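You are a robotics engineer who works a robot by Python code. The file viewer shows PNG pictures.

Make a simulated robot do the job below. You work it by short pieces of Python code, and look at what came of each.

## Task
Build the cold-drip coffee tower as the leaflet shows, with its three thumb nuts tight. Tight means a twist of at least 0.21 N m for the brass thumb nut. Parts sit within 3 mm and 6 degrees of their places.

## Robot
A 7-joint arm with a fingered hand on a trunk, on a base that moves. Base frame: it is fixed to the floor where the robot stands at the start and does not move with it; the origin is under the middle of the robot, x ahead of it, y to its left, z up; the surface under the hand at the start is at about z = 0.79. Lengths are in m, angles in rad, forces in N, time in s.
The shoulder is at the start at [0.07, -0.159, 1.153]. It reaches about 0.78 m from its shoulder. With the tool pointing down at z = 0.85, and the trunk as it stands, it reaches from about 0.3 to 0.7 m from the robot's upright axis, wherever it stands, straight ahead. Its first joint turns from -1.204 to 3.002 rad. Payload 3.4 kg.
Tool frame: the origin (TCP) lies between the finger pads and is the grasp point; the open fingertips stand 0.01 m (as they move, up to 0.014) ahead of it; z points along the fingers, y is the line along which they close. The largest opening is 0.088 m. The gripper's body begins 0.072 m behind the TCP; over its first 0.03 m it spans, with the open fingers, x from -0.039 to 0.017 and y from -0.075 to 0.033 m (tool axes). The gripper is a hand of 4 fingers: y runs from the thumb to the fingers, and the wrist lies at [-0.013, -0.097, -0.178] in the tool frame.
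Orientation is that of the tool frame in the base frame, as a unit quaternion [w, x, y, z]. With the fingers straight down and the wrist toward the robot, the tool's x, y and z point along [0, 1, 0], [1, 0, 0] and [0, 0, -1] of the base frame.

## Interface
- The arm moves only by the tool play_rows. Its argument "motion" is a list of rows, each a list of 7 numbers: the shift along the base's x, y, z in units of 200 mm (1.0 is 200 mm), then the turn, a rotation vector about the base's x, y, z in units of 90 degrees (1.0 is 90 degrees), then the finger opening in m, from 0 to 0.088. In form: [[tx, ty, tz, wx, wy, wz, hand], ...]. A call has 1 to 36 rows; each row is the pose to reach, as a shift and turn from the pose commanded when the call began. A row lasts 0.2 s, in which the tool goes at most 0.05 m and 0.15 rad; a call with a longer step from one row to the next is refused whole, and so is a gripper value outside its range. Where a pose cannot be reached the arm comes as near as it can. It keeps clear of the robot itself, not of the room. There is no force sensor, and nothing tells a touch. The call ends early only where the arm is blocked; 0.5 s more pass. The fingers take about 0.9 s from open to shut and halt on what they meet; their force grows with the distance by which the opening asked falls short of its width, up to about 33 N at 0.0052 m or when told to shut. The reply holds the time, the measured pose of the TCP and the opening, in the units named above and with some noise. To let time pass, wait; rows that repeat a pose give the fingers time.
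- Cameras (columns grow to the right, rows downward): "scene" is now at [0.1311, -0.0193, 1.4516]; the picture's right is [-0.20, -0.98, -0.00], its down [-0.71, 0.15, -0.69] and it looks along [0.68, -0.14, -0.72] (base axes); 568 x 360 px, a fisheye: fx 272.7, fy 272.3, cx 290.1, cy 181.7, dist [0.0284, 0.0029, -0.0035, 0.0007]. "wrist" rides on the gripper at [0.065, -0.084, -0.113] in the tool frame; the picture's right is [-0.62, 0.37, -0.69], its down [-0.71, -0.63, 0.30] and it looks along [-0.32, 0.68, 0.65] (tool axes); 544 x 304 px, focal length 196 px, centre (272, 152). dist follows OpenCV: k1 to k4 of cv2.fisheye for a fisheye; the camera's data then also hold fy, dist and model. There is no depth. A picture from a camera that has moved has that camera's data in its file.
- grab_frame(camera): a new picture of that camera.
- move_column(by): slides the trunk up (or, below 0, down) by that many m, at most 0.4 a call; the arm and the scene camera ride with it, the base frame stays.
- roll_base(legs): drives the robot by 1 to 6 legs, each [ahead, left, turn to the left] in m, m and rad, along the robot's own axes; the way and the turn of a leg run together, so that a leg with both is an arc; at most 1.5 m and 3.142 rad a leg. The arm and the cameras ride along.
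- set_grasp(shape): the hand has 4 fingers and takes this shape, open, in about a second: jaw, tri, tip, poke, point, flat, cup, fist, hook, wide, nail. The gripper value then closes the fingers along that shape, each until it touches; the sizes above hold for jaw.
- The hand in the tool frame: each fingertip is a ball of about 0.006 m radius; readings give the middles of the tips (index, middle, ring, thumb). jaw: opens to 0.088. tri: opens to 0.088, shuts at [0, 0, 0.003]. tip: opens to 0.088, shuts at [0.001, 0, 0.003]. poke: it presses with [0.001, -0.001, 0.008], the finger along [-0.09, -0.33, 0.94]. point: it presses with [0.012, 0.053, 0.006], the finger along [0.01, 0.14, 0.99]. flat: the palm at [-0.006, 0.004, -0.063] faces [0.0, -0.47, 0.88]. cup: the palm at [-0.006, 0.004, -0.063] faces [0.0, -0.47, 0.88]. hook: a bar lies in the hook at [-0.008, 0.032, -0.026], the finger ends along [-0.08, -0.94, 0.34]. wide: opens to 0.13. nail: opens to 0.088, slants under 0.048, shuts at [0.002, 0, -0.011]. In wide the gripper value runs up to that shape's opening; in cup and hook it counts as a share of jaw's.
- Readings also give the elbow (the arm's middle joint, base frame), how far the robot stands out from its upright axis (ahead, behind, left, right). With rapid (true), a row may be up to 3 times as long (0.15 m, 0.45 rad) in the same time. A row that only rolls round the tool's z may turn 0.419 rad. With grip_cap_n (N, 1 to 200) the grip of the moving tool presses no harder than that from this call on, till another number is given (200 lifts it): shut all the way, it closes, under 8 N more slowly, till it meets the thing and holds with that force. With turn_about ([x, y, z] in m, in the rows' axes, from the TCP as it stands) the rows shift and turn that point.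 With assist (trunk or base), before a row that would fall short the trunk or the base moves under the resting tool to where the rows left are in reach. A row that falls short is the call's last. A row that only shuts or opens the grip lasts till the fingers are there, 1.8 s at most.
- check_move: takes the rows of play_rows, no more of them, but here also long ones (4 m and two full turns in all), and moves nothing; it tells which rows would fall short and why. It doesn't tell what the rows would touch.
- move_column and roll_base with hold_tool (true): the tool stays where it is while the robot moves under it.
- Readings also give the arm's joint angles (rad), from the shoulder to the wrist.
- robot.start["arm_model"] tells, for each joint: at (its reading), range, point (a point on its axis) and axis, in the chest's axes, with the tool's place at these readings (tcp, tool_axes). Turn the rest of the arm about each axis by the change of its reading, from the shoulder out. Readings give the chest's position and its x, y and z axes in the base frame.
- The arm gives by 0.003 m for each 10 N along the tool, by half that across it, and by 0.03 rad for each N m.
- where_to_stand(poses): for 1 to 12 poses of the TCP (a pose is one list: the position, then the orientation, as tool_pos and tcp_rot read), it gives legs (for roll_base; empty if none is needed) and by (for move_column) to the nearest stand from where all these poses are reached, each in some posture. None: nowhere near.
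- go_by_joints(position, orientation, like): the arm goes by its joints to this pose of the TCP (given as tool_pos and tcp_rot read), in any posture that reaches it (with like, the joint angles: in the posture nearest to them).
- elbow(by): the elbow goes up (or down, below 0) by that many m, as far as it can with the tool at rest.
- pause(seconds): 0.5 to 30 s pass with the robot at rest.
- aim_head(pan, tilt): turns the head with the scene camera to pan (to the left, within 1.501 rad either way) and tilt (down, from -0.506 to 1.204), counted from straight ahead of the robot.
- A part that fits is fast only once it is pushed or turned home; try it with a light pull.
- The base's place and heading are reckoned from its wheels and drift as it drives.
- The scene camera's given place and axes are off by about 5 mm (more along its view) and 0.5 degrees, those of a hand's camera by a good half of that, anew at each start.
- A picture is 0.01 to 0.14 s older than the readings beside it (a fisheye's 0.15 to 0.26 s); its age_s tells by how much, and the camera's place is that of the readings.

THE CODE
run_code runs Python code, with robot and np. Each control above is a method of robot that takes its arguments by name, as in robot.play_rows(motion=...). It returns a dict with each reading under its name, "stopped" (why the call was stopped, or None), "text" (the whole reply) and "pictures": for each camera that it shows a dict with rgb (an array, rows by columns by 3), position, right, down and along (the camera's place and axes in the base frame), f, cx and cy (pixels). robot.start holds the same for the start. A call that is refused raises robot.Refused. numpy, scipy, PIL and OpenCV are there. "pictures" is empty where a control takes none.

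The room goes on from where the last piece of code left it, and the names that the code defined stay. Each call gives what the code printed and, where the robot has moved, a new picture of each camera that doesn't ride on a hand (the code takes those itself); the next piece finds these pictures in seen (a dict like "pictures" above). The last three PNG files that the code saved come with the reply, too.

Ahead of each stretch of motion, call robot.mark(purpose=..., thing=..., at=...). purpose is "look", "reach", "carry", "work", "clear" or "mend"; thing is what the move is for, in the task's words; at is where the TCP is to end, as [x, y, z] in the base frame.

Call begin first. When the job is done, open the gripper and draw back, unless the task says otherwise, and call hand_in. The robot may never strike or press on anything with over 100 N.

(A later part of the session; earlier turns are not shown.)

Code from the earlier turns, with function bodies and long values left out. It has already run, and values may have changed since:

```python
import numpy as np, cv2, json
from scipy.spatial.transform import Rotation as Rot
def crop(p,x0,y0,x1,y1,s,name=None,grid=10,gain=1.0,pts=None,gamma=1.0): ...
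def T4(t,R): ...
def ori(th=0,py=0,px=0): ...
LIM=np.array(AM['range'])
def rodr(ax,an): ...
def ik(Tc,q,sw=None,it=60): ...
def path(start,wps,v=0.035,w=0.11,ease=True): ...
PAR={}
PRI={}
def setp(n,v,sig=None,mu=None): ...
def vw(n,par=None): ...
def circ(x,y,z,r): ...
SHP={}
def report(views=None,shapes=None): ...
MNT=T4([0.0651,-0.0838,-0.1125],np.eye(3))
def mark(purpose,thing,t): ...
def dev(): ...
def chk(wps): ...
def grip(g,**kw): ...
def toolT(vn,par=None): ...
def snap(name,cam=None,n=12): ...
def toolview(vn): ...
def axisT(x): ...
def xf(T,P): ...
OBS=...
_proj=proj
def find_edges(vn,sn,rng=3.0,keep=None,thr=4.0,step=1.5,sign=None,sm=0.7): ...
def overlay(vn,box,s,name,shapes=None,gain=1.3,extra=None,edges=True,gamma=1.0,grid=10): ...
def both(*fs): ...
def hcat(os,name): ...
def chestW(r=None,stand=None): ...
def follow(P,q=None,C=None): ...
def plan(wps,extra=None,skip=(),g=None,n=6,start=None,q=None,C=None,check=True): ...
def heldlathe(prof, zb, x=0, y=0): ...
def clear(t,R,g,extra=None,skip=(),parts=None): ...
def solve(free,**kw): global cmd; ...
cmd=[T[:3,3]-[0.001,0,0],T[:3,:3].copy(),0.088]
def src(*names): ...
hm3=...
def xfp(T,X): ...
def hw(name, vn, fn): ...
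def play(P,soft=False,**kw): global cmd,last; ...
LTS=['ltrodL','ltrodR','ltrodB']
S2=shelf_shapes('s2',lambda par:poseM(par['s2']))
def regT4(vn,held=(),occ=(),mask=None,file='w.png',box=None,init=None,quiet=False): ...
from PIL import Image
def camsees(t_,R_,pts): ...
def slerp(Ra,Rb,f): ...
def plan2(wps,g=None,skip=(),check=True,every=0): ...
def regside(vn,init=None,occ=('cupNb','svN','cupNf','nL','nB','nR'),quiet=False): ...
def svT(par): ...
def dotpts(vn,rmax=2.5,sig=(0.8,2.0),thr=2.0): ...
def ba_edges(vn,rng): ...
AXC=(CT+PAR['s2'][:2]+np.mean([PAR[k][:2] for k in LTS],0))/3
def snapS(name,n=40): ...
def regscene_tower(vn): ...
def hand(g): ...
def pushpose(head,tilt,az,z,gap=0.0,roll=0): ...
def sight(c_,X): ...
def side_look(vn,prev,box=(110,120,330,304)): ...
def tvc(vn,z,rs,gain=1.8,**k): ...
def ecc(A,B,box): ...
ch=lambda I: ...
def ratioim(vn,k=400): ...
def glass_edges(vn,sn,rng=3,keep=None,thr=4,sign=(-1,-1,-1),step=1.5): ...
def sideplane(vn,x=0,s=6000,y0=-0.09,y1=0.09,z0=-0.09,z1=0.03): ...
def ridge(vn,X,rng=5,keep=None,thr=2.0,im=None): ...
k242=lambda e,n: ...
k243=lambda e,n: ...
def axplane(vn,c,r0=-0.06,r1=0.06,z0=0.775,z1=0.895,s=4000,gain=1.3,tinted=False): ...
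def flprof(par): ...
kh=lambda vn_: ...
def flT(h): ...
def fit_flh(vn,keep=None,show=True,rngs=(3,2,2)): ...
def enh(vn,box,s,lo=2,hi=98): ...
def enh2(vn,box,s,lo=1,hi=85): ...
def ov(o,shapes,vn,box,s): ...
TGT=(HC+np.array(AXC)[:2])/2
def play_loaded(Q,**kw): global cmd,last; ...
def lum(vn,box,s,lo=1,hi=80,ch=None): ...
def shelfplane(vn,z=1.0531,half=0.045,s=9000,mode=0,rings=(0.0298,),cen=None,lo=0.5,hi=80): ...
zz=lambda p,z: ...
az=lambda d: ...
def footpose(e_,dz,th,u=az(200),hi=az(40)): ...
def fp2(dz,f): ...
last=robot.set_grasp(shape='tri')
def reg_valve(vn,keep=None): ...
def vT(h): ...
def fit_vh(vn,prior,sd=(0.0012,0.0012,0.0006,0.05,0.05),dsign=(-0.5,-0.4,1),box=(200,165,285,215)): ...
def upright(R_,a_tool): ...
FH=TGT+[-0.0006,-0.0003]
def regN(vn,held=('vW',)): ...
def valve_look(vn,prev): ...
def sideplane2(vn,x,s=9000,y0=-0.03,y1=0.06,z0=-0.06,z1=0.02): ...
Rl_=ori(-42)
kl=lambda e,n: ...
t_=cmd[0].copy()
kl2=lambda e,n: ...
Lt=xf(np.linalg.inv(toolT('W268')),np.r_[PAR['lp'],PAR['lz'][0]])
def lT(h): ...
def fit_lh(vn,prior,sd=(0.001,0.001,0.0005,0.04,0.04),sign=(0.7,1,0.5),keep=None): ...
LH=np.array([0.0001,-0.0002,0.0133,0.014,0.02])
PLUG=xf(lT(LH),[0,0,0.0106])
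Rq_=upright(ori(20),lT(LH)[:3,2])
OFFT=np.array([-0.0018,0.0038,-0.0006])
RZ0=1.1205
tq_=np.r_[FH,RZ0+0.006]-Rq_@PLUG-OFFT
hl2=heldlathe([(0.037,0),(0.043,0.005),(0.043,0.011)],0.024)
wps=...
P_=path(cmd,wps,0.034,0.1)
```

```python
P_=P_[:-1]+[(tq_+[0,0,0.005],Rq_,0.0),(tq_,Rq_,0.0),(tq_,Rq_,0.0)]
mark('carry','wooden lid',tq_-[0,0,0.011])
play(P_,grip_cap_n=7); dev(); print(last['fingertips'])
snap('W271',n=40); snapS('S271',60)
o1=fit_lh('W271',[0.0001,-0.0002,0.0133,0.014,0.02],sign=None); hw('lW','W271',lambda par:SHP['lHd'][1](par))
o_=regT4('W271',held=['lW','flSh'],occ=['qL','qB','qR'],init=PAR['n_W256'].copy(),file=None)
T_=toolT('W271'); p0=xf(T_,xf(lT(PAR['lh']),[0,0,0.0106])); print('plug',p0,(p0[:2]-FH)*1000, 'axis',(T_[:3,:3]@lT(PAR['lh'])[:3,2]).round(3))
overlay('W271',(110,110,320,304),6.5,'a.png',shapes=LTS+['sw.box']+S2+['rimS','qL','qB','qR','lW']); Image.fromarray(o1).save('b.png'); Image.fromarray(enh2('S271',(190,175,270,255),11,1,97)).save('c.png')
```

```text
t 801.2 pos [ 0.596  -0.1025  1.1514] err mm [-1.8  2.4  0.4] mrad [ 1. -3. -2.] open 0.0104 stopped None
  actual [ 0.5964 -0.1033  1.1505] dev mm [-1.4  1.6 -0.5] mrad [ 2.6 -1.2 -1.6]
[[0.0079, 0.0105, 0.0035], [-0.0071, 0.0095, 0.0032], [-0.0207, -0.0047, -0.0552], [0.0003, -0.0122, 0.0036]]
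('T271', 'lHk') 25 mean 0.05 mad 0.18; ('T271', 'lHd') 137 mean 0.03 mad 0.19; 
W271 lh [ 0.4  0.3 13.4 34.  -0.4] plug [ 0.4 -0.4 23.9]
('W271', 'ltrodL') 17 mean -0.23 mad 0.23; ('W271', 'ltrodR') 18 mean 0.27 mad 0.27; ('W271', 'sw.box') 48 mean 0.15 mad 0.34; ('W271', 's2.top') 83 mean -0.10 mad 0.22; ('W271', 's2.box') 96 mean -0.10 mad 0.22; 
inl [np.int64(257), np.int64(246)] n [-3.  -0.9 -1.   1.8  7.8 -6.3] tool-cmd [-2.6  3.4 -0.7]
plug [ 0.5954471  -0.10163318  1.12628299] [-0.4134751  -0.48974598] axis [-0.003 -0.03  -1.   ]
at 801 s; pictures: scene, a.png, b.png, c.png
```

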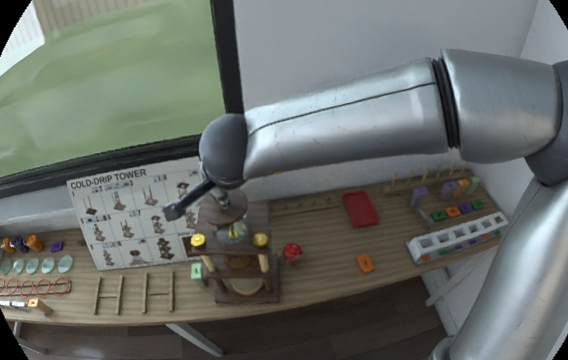

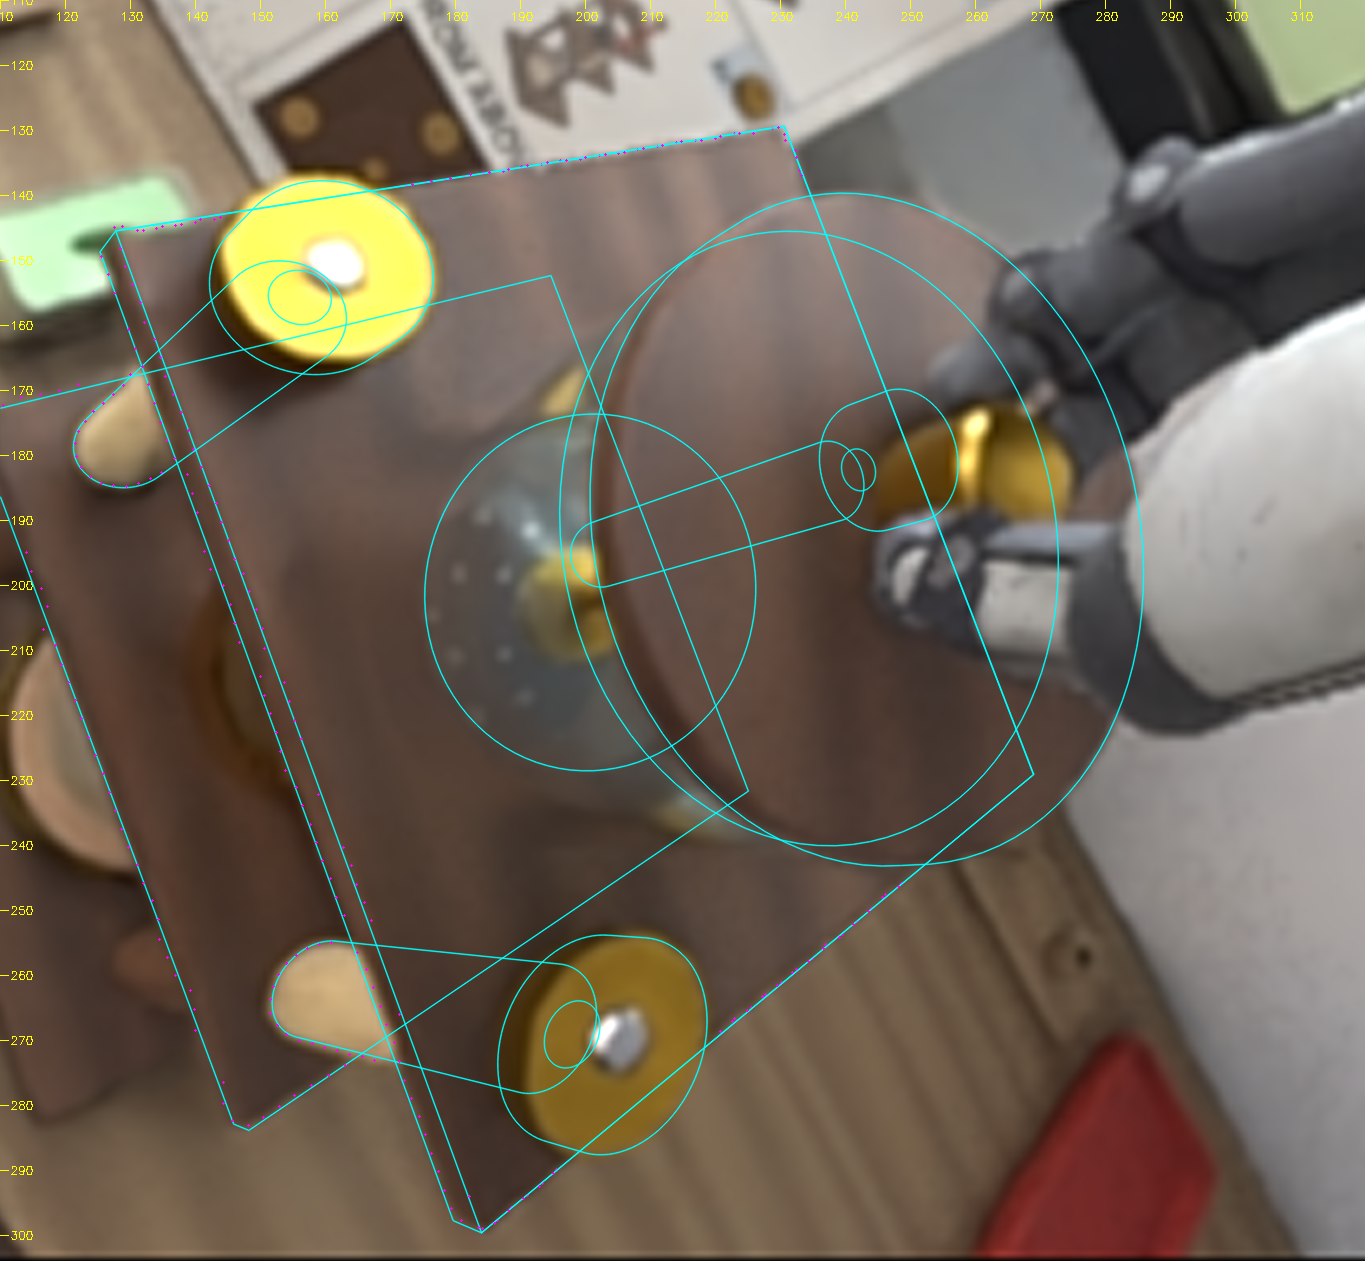

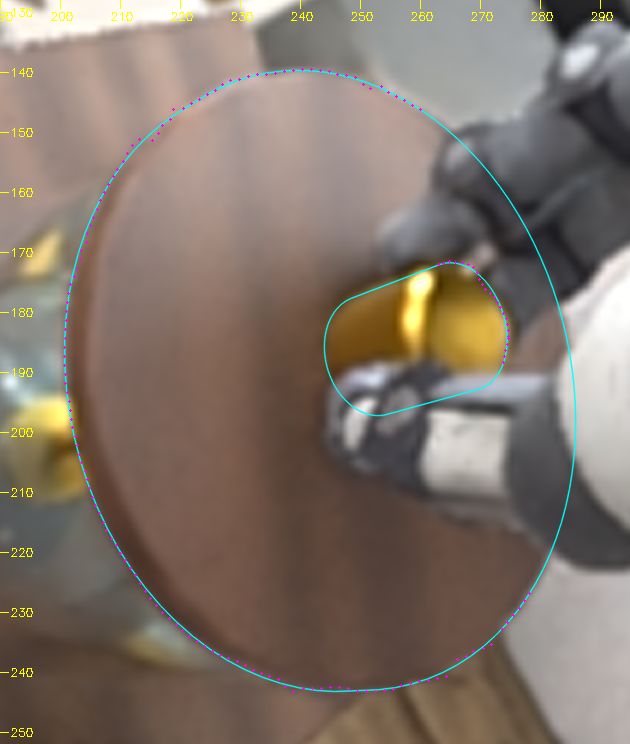

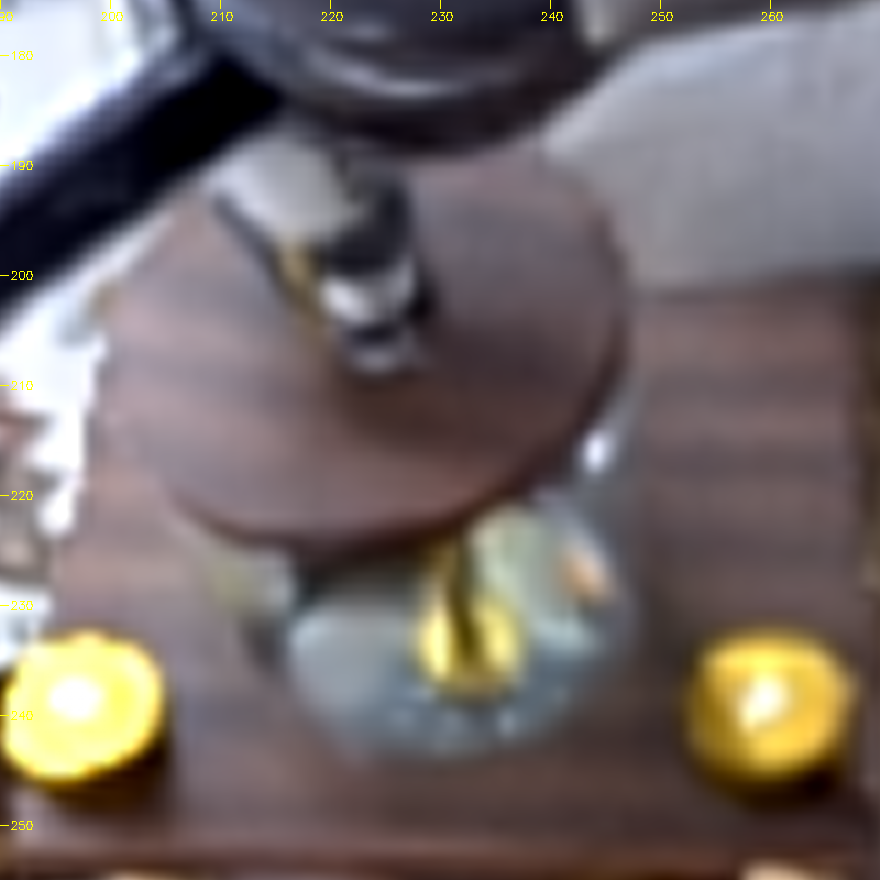

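```python
t_=cmd[0]+[0.0004,0.0003,0]
play([(t_-[0,0,dz],Rq_,0.0) for dz in (0.002,0.0045,0.007,0.009,0.0105,0.0115,0.0115)],grip_cap_n=7); dev(); print(last['fingertips'])
snap('W272',n=40); snapS('S272',60)
o1=fit_lh('W272',[0.0003,0.0001,0.0133,0.025,0.005],sign=None); hw('lW','W272',lambda par:SHP['lHd'][1](par))
o_=regT4('W272',held=['lW','flSh'],occ=['qL','qB','qR'],init=PAR['n_W271'].copy(),file=None)
T_=toolT('W272'); p0=xf(T_,xf(lT(PAR['lh']),[0,0,0.0054])); print('flange underside',p0,(p0[:2]-FH)*1000, 'axis',(T_[:3,:3]@lT(PAR['lh'])[:3,2]).round(3))
hcat([overlay('W272',(175,125,300,255),6.5,None,shapes=['rimS','lW'],edges=False),crop(vw('W272'),175,125,300,255,6.5,gain=1.5)],'a.png'); Image.fromarray(enh2('S272',(190,175,270,255),11,1,97)).save('c.png')
```

```text
t 802.9 pos [ 0.5979 -0.1026  1.1393] err mm [-0.3  2.1 -0.2] mrad [ 1. -3. -2.] open 0.0114 stopped None
  actual [ 0.5982 -0.103   1.1385] dev mm [-0.1  1.7 -1. ] mrad [ 1.8 -1.8 -2.1]
[[0.0079, 0.0105, 0.0035], [-0.0071, 0.0095, 0.0032], [-0.0207, -0.0047, -0.0552], [0.0008, -0.0127, 0.0026]]
('T272', 'lHk') 25 mean 0.06 mad 0.18; ('T272', 'lHd') 136 mean 0.03 mad 0.21; 
W272 lh [ 0.5  0.4 13.4 31.5 -1.7] plug [ 0.4 -0.3 23.9]
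('W272', 'ltrodL') 18 mean -0.10 mad 0.23; ('W272', 'ltrodR') 20 mean 0.09 mad 0.23; ('W272', 'sw.box') 46 mean 0.03 mad 0.15; ('W272', 's2.top') 96 mean -0.10 mad 0.22; ('W272', 's2.box') 99 mean -0.22 mad 0.22; 
inl [np.int64(270), np.int64(266)] n [-3.4 -1.2 -1.5  0.7  8.3 -6.9] tool-cmd [-1.8  3.8 -1. ]
flange underside [ 0.59675223 -0.10085057  1.11964156] [0.89165359 0.29286449] axis [-0.    -0.032 -0.999]
at 803 s; pictures: scene, a.png, c.png
```

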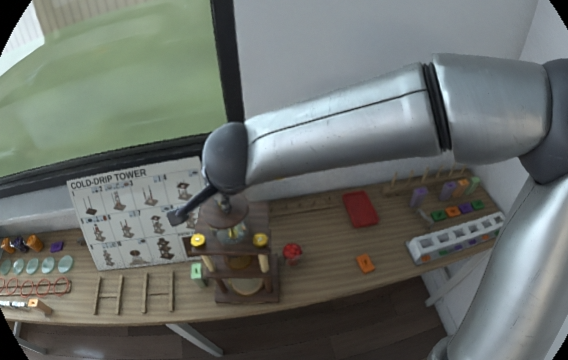

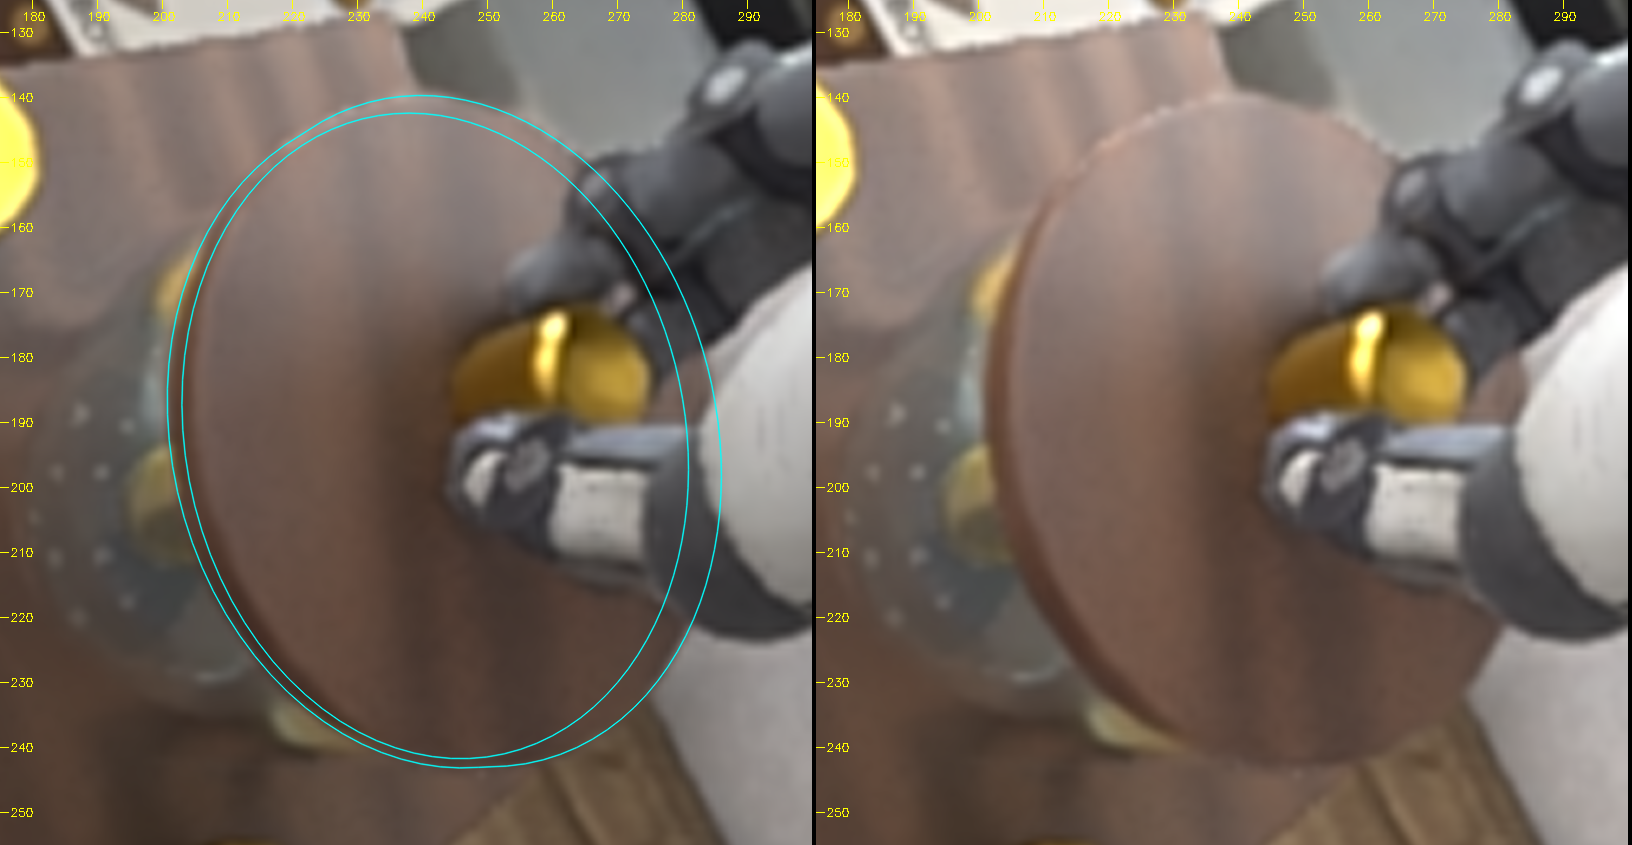

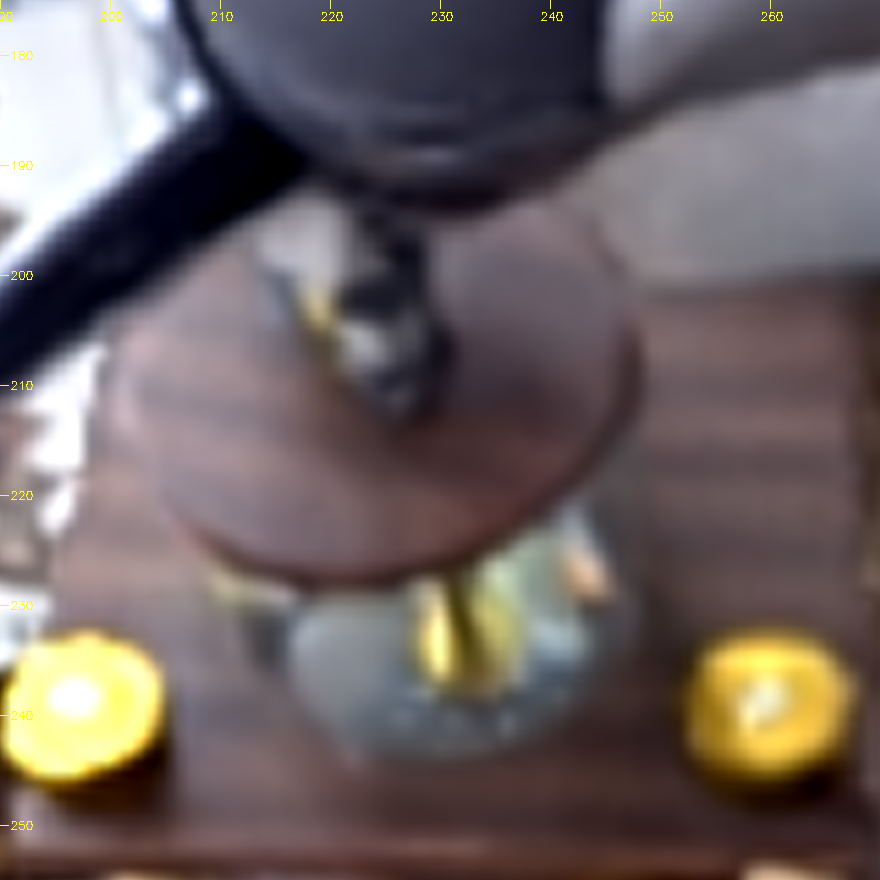

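```python
t_=cmd[0]+[-0.0005,-0.0002,0]
play([(t_-[0,0,dz],Rq_,0.0) for dz in (0.0012,0.0024,0.0024)],grip_cap_n=7); dev(); print(last['fingertips'])
snap('W273',n=40)
o1=fit_lh('W273',[0.0003,0.0001,0.0133,0.025,0.005],sign=None); hw('lW','W273',lambda par:SHP['lHd'][1](par))
o_=regT4('W273',held=['lW','flSh'],occ=['qL','qB','qR'],init=PAR['n_W272'].copy(),file=None)
T_=toolT('W273'); p0=xf(T_,xf(lT(PAR['lh']),[0,0,0.0054])); print('flange underside',p0,(p0[:2]-FH)*1000, 'axis',(T_[:3,:3]@lT(PAR['lh'])[:3,2]).round(3))
hcat([overlay('W273',(175,125,300,255),6.5,None,shapes=['rimS','lW'],edges=False),crop(vw('W273'),175,125,300,255,6.5,gain=1.5)],'a.png')
```

```text
t 803.6 pos [ 0.5971 -0.1033  1.1381] err mm [-0.6  1.6  1. ] mrad [ 0. -4. -2.] open 0.0115 stopped None
  actual [ 0.5974 -0.1038  1.1368] dev mm [-0.3  1.  -0.3] mrad [ 1.9 -2.  -2.5]
[[0.0079, 0.0105, 0.0035], [-0.0071, 0.0095, 0.0032], [-0.0207, -0.0047, -0.0552], [0.0008, -0.0127, 0.0026]]
('T273', 'lHk') 26 mean 0.07 mad 0.19; ('T273', 'lHd') 134 mean 0.04 mad 0.21; 
W273 lh [ 0.4  0.4 13.3 15.7 12.7] plug [ 0.6  0.1 23.8]
('W273', 'ltrodL') 18 mean -0.10 mad 0.27; ('W273', 'ltrodR') 20 mean 0.15 mad 0.15; ('W273', 'sw.box') 44 mean 0.03 mad 0.15; ('W273', 's2.top') 97 mean -0.10 mad 0.15; ('W273', 's2.box') 104 mean -0.16 mad 0.22; 
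inl [np.int64(272), np.int64(271)] n [-3.2 -0.5 -1.4  4.5  8.4 -4.6] tool-cmd [-1.9  3.  -0.3]
flange underside [ 0.59639572 -0.10150323  1.11802296] [ 0.53514147 -0.35979375] axis [ 0.012 -0.01  -1.   ]
at 804 s; pictures: scene, a.png
```

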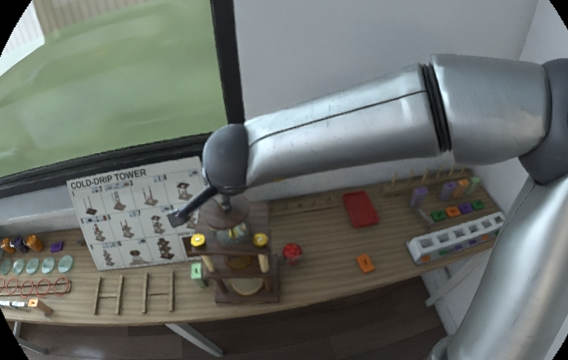

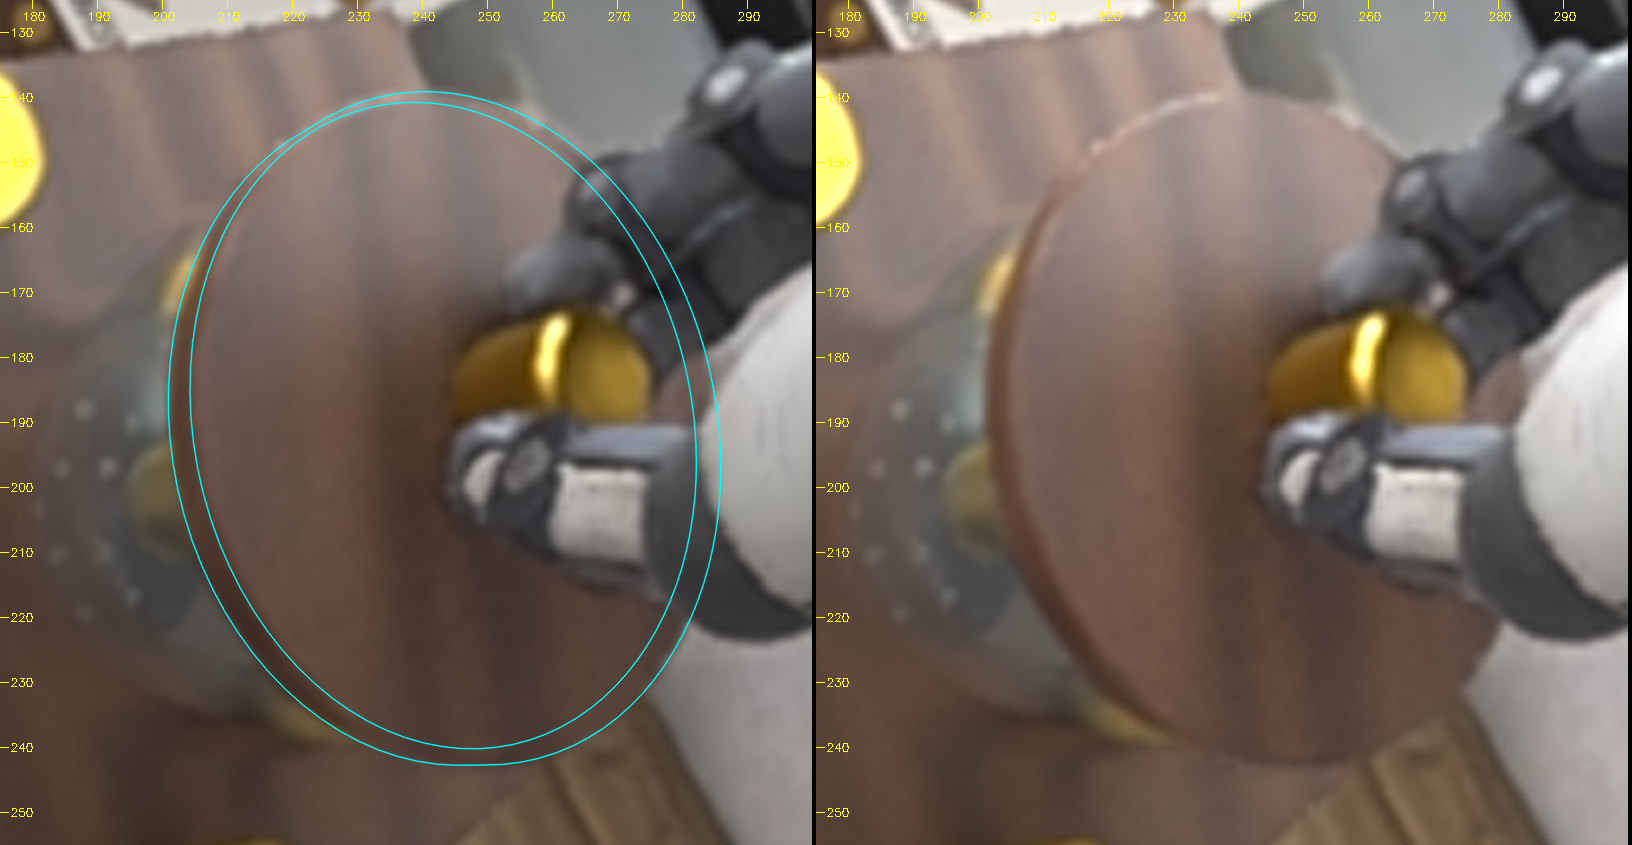

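```python
t_=cmd[0]+[0,0,0.0005]; mark('clear','wooden lid',t_+[0,0,0.04])
play([(t_,Rq_,0.022),(t_,Rq_,0.032),(t_+[0,0,0.006],Rq_,0.034),(t_+[0,0,0.020],Rq_,0.034),(t_+[0,0,0.034],Rq_,0.034),(t_+[0,0,0.040],Rq_,0.034),(t_+[0,0,0.040],Rq_,0.034)],grip_cap_n=7); dev(); print(last['fingertips'])
snap('W274',n=40); snapS('S274',60)
setp('lS',[*FH,1.1236,0,0],[0.003,0.003,0.002,0.05,0.05])
SHP['lSd']=(['lS'],lambda par:xfp(axisT(par['lS']),np.r_[circ(0,0,0,par['lz'][2]),circ(0,0,par['lz'][1]-par['lz'][0],par['lz'][2])]))
SHP['lSk']=(['lS'],lambda par:xfp(axisT(par['lS']),np.r_[circ(0,0,0,par['lz'][4]),circ(0,0,par['lz'][3]-par['lz'][0],par['lz'][4])]))
o_=regT4('W274',held=['lSd','flSh'],occ=['qL','qB','qR'],init=PAR['n_W273'].copy(),file=None)
for rng_ in (2,1.5,1.2):
    find_edges('W274','lSk',rng_,sign=(-0.8,-0.8,0.6),thr=4,step=1.0,keep=lambda e,n:(e[:,0]>230)&(e[:,1]<198)); find_edges('W274','lSd',rng_,thr=3,step=1.5,keep=lambda e,n:~((e[:,0]>248)&(e[:,1]<230)&(e[:,1]>150)))
    solve(['lS'],views=['W274'],shapes=['lSk','lSd'],show=rng_==1.2)
print((PAR['lS'][:2]-TGT)*1000,np.degrees(PAR['lS'][3:]))
overlay('W274',(90,110,300,304),6.5,'a.png',shapes=LTS+['sw.box']+S2+['qL','qB','qR','lSd','lSk'])
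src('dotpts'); print([ (k,SHP[k][0]) for k in ('svN','cupNb','cupNf','carN','corkN','ringN','funN')]); print({k:PAR[k].round(4) for k in ('svP','svN','cupN','cupQ') if k in PAR})
for k in ('svN','cupNb','cupNf','carN','corkN','ringN','funN'): X_=SHP[k][1](PAR); print(k,X_.mean(0).round(4),X_[:,2].min().round(4),X_[:,2].max().round(4),np.hypot(*(X_[:,:2]-X_[:,:2].mean(0)).T).max().round(4))
```

```text
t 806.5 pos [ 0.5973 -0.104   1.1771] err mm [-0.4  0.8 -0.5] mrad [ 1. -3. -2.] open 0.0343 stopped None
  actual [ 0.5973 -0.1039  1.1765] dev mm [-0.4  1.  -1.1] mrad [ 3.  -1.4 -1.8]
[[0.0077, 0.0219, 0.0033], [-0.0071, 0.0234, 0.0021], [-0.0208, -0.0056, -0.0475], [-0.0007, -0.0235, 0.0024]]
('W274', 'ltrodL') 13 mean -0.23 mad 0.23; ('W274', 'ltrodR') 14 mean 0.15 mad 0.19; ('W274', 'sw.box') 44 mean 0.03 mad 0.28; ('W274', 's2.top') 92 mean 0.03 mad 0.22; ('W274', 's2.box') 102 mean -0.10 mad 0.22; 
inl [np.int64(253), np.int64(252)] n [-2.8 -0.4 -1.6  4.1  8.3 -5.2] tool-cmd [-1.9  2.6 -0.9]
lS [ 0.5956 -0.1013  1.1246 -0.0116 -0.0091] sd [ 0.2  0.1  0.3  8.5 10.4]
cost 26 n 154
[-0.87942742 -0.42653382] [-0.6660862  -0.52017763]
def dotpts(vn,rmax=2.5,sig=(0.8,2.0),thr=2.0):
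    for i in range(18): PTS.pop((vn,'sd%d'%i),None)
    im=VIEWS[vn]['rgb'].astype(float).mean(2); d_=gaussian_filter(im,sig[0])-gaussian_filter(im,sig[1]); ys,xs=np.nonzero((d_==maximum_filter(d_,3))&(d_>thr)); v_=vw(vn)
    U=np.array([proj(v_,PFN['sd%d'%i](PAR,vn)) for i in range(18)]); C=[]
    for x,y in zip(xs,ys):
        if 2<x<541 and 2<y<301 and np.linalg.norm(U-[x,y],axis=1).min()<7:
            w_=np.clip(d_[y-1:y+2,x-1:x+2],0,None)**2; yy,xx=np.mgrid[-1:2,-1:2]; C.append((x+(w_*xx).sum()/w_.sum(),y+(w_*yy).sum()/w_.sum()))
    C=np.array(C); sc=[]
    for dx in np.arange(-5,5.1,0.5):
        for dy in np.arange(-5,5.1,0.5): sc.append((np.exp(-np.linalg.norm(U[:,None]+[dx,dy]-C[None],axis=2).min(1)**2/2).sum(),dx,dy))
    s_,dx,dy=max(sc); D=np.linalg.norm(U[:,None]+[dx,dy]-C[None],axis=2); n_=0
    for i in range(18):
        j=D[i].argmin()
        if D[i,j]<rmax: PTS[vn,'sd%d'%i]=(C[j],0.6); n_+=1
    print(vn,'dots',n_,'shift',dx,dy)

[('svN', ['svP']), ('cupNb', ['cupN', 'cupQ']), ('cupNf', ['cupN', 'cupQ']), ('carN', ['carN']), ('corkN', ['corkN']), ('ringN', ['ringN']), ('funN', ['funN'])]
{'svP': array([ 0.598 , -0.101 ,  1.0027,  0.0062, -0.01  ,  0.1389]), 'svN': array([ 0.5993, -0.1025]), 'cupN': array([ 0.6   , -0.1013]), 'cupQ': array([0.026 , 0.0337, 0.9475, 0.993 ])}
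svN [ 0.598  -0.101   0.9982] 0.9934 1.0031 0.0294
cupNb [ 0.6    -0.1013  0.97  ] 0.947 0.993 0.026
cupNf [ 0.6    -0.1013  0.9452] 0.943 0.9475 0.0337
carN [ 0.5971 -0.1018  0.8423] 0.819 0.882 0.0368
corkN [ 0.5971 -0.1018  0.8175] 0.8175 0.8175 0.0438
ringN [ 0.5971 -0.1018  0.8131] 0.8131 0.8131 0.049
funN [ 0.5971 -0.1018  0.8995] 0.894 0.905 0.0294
at 806 s; pictures: scene, a.png
```

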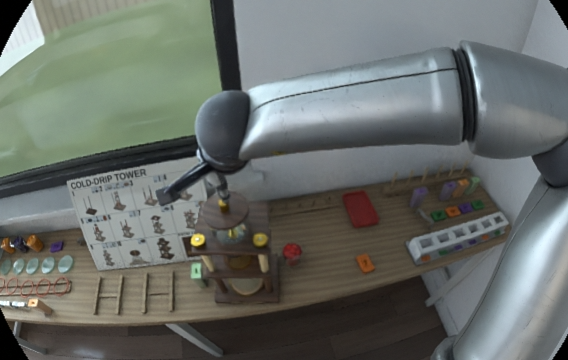

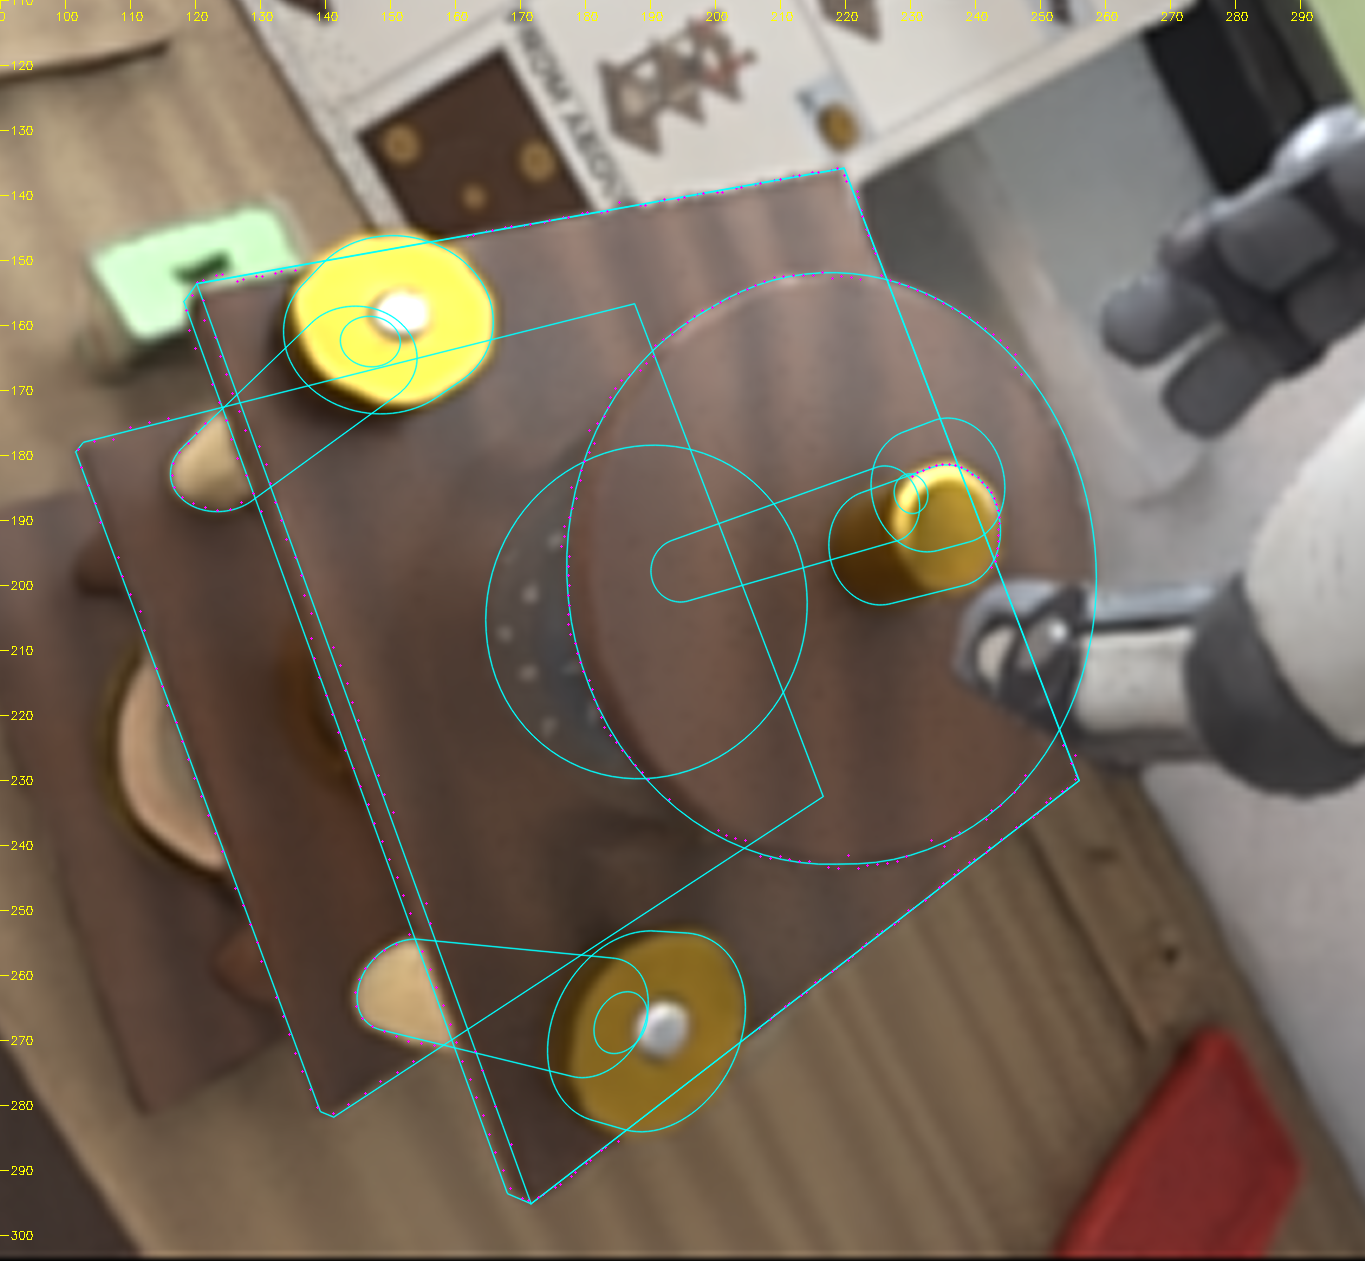

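```python
svP0=PAR['svP'].copy(); setp('svP',svP0,[0.005,0.005,0.0004,0.01,0.01,0.2])
for grp in (['W255','W256'],['W261','W264','W265','W266'],['W271','W272','W273'],['W256','W261','W265','W266','W272']):
    PAR['svP'][:]=svP0
    for v_ in grp: dotpts(v_,rmax=1.5,thr=1.2)
    solve(['svP'],views=grp,shapes=['sd%d'%i for i in range(18)],show=False); print(grp,'sieve off axis mm',((PAR['svP'][:2]-np.array(AXC)[:2])*1000).round(1),PAR['svP'][2:].round(4))
PAR['cupN'][:]=PAR['svP'][:2]
hcat([overlay('W254',(100,170,200,270),8,None,shapes=['cupNb','cupNf','corkN','ringN','carN'],gain=2.2,edges=False),crop(vw('W254'),100,170,200,270,8,gain=2.4)],'a.png')
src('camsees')
```

```text
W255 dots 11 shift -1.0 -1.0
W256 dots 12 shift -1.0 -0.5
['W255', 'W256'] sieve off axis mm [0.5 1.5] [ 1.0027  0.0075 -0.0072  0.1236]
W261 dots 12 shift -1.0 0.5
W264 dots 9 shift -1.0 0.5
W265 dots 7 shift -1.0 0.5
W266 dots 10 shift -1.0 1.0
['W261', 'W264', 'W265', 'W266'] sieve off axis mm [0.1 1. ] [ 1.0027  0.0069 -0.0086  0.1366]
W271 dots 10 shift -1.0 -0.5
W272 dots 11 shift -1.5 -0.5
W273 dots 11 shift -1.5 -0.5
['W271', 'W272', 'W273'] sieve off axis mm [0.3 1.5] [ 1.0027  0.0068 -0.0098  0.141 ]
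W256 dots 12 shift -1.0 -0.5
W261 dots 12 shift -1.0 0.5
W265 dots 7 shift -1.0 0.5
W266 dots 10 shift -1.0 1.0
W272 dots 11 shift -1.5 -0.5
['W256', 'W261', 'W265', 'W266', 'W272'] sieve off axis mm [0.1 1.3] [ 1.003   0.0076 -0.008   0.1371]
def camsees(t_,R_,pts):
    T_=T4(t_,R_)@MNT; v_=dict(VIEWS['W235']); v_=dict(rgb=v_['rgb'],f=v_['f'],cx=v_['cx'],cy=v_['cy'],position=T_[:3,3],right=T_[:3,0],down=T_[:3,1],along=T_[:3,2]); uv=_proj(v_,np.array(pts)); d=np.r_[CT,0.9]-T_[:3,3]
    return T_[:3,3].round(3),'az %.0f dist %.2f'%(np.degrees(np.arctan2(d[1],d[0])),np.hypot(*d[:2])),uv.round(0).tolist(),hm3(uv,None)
at 806 s; pictures: a.png
```

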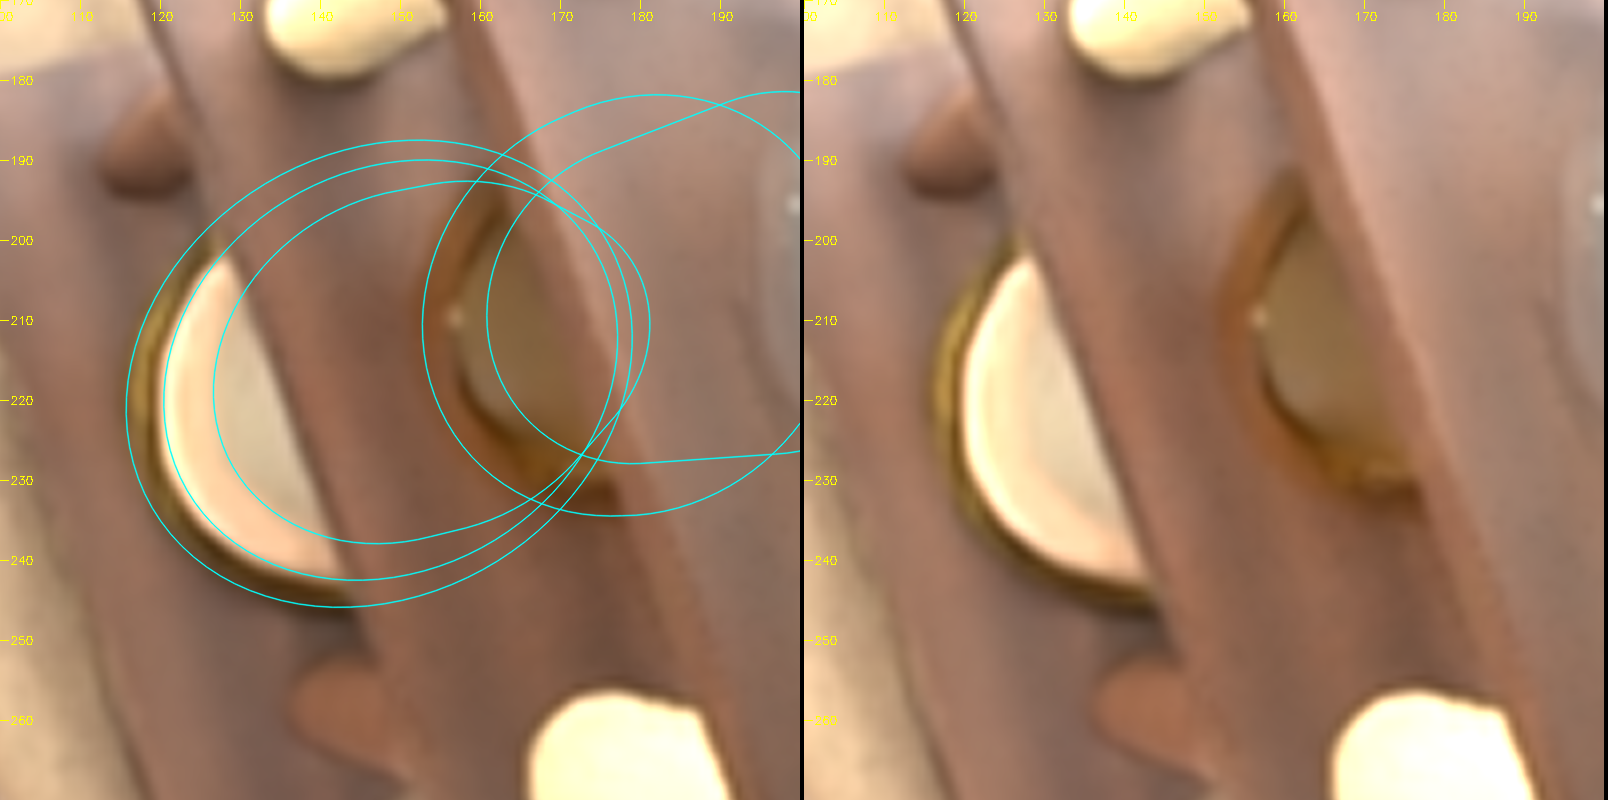

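```python
OBS['flaskT']=(TGT[0],TGT[1],0.043,1.125); OBS['lidknob']=(TGT[0],TGT[1],0.009,1.143); OBS['ocap']=(0.555,-0.44,0.035,0.81)
Qr=rodr([0,0,1],-PAR['sw'][5])
def blocked(c,X):
    out=np.zeros(len(X),bool)
    for z_ in (0.9333,0.943,1.0434,1.053):
        s_=(z_-c[2])/(X[:,2]-c[2]+1e-9); P_=c+(X-c)*s_[:,None]; L_=(P_-np.r_[AXC[:2],0])@Qr.T
        out|=(s_>0)&(s_<1)&(L_[:,0]>-0.05)&(L_[:,0]<0.075)&(np.abs(L_[:,1])<0.075)
    return out
Xfun=circ(AXC[0],AXC[1],0.905,0.029)[::4]; Xall=np.array([[AXC[0],AXC[1],z_] for z_ in (0.83,0.87,0.90,0.96,0.99)])
C_=chestW(); Ci_=np.linalg.inv(C_); q0_=np.array(last['joint angles']); cands=[]; rs=np.random.RandomState(0)
for i_ in range(6000):
    t_=np.array([rs.uniform(0.46,0.60),rs.uniform(-0.38,-0.14),rs.uniform(0.86,1.02)]); R_=ori(rs.uniform(0,80),rs.uniform(-20,50),rs.uniform(-30,30)); T_=T4(t_,R_)@MNT; c_=T_[:3,3]
    if blocked(c_,Xfun).mean()>0.3: continue
    v_=dict(f=196,cx=272,cy=152,position=c_,right=T_[:3,0],down=T_[:3,1],along=T_[:3,2]); XX=np.r_[Xfun,Xall]
    if ((XX-c_)@T_[:3,2]).min()<0.05: continue
    uv=_proj(v_,XX)
    if uv[:,0].min()<30 or uv[:,0].max()>500 or uv[:,1].min()<20 or uv[:,1].max()>290 or not hm3(uv,None).all(): continue
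    cl=min(clear(t_,R_,0.034).values())
    if cl<0.035: continue
    q_,e_=ik(Ci_@T4(t_,R_),q0_,None,60)
    m_=np.minimum(q_-LIM[:,0],LIM[:,1]-q_).min()
    if e_>1e-3 or m_<0.08: continue
    cands.append((np.abs(q_-q0_).max(),round(float(m_),2),t_,R_,c_,q_,cl,blocked(c_,Xfun).mean()))
cands.sort(key=lambda c:c[0]); print(len(cands))
for c in cands[:10]: print(round(c[0],2),c[1],c[2].round(3),'cam',c[4].round(3),'q',c[5].round(2),'cl %.0f'%(c[6]*1000),'blk %.2f'%c[7],'z_tool',c[3][:,2].round(2),'rot %.0f'%np.degrees(Rot.from_matrix(c[3]@cmd[1].T).magnitude()))
```

```text
111
1.05 0.36 [ 0.523 -0.325  0.907] cam [ 0.419 -0.38   1.007] q [ 2.46  0.89 -0.14  2.16  0.86 -0.29 -2.64] cl 97 blk 0.25 z_tool [ 0.07  0.1  -0.99] rot 43
1.14 0.35 [ 0.468 -0.303  0.873] cam [ 0.388 -0.366  0.989] q [ 2.28  0.84 -0.11  2.16  0.86 -0.38 -2.53] cl 96 blk 0.00 z_tool [-0.15  0.2  -0.97] rot 43
1.21 0.26 [ 0.586 -0.313  0.888] cam [ 0.483 -0.386  0.978] q [ 2.19  0.71  0.06  1.89  0.87 -0.45 -2.74] cl 42 blk 0.00 z_tool [ 0.17  0.09 -0.98] rot 56
1.24 0.19 [ 0.509 -0.323  0.896] cam [ 0.4   -0.355  1.001] q [ 2.44  0.95  0.01  2.33  0.66  0.21 -2.65] cl 91 blk 0.21 z_tool [ 0.16 -0.21 -0.96] rot 51
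1.26 0.26 [ 0.492 -0.335  0.89 ] cam [ 0.39  -0.403  0.984] q [ 2.5   0.99 -0.23  2.19  0.65 -0.29 -2.74] cl 95 blk 0.00 z_tool [ 0.13  0.09 -0.99] rot 52
1.26 0.23 [ 0.573 -0.325  0.892] cam [ 0.46  -0.381  0.98 ] q [ 2.29  0.9   0.13  2.08  0.65 -0.05 -2.78] cl 58 blk 0.00 z_tool [ 0.31 -0.11 -0.95] rot 60
1.29 0.43 [ 0.47  -0.272  0.898] cam [ 0.392 -0.356  1.002] q [ 2.16  1.22  0.04  2.09  0.62 -0.53 -1.98] cl 77 blk 0.21 z_tool [-0.22  0.66 -0.72] rot 48
1.29 0.2 [ 0.552 -0.363  0.897] cam [ 0.438 -0.428  0.977] q [ 2.45  1.01 -0.13  2.05  0.62 -0.3  -2.8 ] cl 78 blk 0.00 z_tool [ 0.3   0.03 -0.95] rot 56
1.32 0.25 [ 0.519 -0.324  0.882] cam [ 0.413 -0.382  0.978] q [ 2.37  0.97 -0.    2.21  0.59 -0.03 -2.75] cl 80 blk 0.00 z_tool [ 0.23 -0.08 -0.97] rot 58
1.32 0.27 [ 0.546 -0.348  0.929] cam [ 0.435 -0.431  0.998] q [ 2.52  0.98 -0.21  2.02  0.66 -0.56 -2.73] cl 110 blk 0.00 z_tool [ 0.26  0.23 -0.94] rot 56
at 806 s; pictures: none, as the robot has not moved
```

```python
Re_=ori(58,4,0); te_=np.array([0.510,-0.305,0.890])
wps=[(np.array([0.588,-0.16,1.178]),slerp(cmd[1],Re_,0.08),0.04),(np.array([0.565,-0.27,1.11]),slerp(cmd[1],Re_,0.35),0.045),(np.array([0.53,-0.31,0.98]),slerp(cmd[1],Re_,0.75),0.05),(te_,Re_,0.05)]
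plan(wps); Q_=plan2(wps)
print(camsees(te_,Re_,[[AXC[0],AXC[1],z_] for z_ in (0.80,0.905,0.99,1.06,1.13)]), blocked((T4(te_,Re_)@MNT)[:3,3],Xfun).mean())
```

```text
[('fing/lidknob', 27.6), ('thumb/lidknob', 30.4), ('thumb/flaskT', 43.4), ('fing/flaskT', 43.9), ('fing/shelfB', 74.0), ('fing/shelfA', 74.4)] | margin [ 0.17  0.78  1.71  0.19  0.95  1.23 -0.57] | q [ 2.22  1.26  0.32  2.19  1.74  0.34 -3.57] sw 63 | would fall short: row 3, 4 (row 3: joint 7 at its end (1 is at the shoulder); short by 0.035 m and 0.087 rad; another posture of the arm reaches the last pose; with assist the robot looks for a place from which the rows are in reach)
[('fing/lidknob', 27.6), ('thumb/lidknob', 30.4), ('thumb/flaskT', 43.4), ('fing/flaskT', 43.9), ('fing/sh2', 83.7), ('fing/nutR', 83.9)] | margin [ 0.17  0.78  1.71  0.19  0.95  1.23 -0.57] | q [ 2.22  1.26  0.32  2.19  1.74  0.34 -3.57] maxstep 0.06 min|q6| 0.34 | would fall short: row 3, 4 (row 3: joint 7 at its end (1 is at the shoulder); short by 0.035 m and 0.087 rad; another posture of the arm reaches the last pose; with assist the robot looks for a place from which the rows are in reach)
(array([ 0.417, -0.346,  1.007]), 'az 54 dist 0.30', [[268.0, 95.0], [314.0, 55.0], [373.0, 4.0], [450.0, -62.0], [583.0, -178.0]], array([ True,  True,  True,  True,  True])) 0.3333333333333333
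at 806 s; pictures: scene
```

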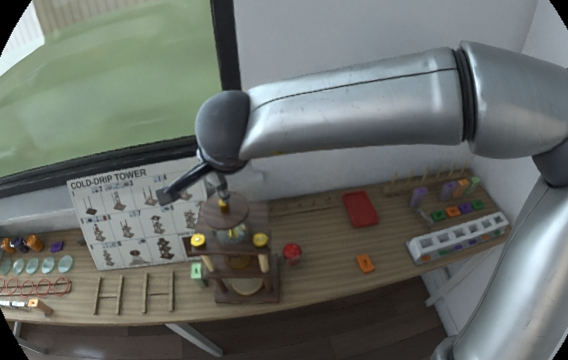

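```python
Xall=np.array([[AXC[0],AXC[1],z_] for z_ in (0.82,0.87,0.90,0.96,1.0,1.05)]); cands=[]; rs=np.random.RandomState(1)
def mkw(t_,R_): return [(np.array([0.590,-0.165,1.178]),slerp(cmd[1],R_,0.10),0.04),(np.array([0.57,-0.27,1.115]),slerp(cmd[1],R_,0.42),0.045),(np.r_[t_[0]+0.02,t_[1]-0.005,t_[2]+0.08],slerp(cmd[1],R_,0.8),0.05),(t_,R_,0.05)]
for i_ in range(12000):
    t_=np.array([rs.uniform(0.48,0.58),rs.uniform(-0.33,-0.22),rs.uniform(0.88,1.0)]); o_=(rs.uniform(0,60),rs.uniform(0,60),rs.uniform(-10,35)); R_=ori(*o_); T_=T4(t_,R_)@MNT; c_=T_[:3,3]
    if blocked(c_,Xfun).mean()>0.1: continue
    v_=dict(f=196,cx=272,cy=152,position=c_,right=T_[:3,0],down=T_[:3,1],along=T_[:3,2]); XX=np.r_[Xfun,Xall]
    if ((XX-c_)@T_[:3,2]).min()<0.05: continue
    uv=_proj(v_,XX)
    if uv[:,0].min()<30 or uv[:,0].max()>500 or uv[:,1].min()<12 or uv[:,1].max()>290 or not hm3(uv,None).all(): continue
    if min(clear(t_,R_,0.05).values())<0.05: continue
    Q_=np.array(follow(path(cmd,mkw(t_,R_),0.04,0.12))); m_=np.minimum(Q_-LIM[:,0],LIM[:,1]-Q_).min(0)
    if m_.min()<0.12: continue
    cands.append((float(np.abs(np.diff(Q_,axis=0)).sum()),m_,t_,o_,c_))
    if len(cands)>=40: break
cands.sort(key=lambda c:c[0]); print(len(cands))
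for c in cands[:6]: print(round(c[0],2),c[1].round(2),c[2].round(3),np.round(c[3]),'cam',c[4].round(3),chk(mkw(c[2],ori(*c[3])))[:60])
```

```text
0
at 806 s; pictures: none, as the robot has not moved
```

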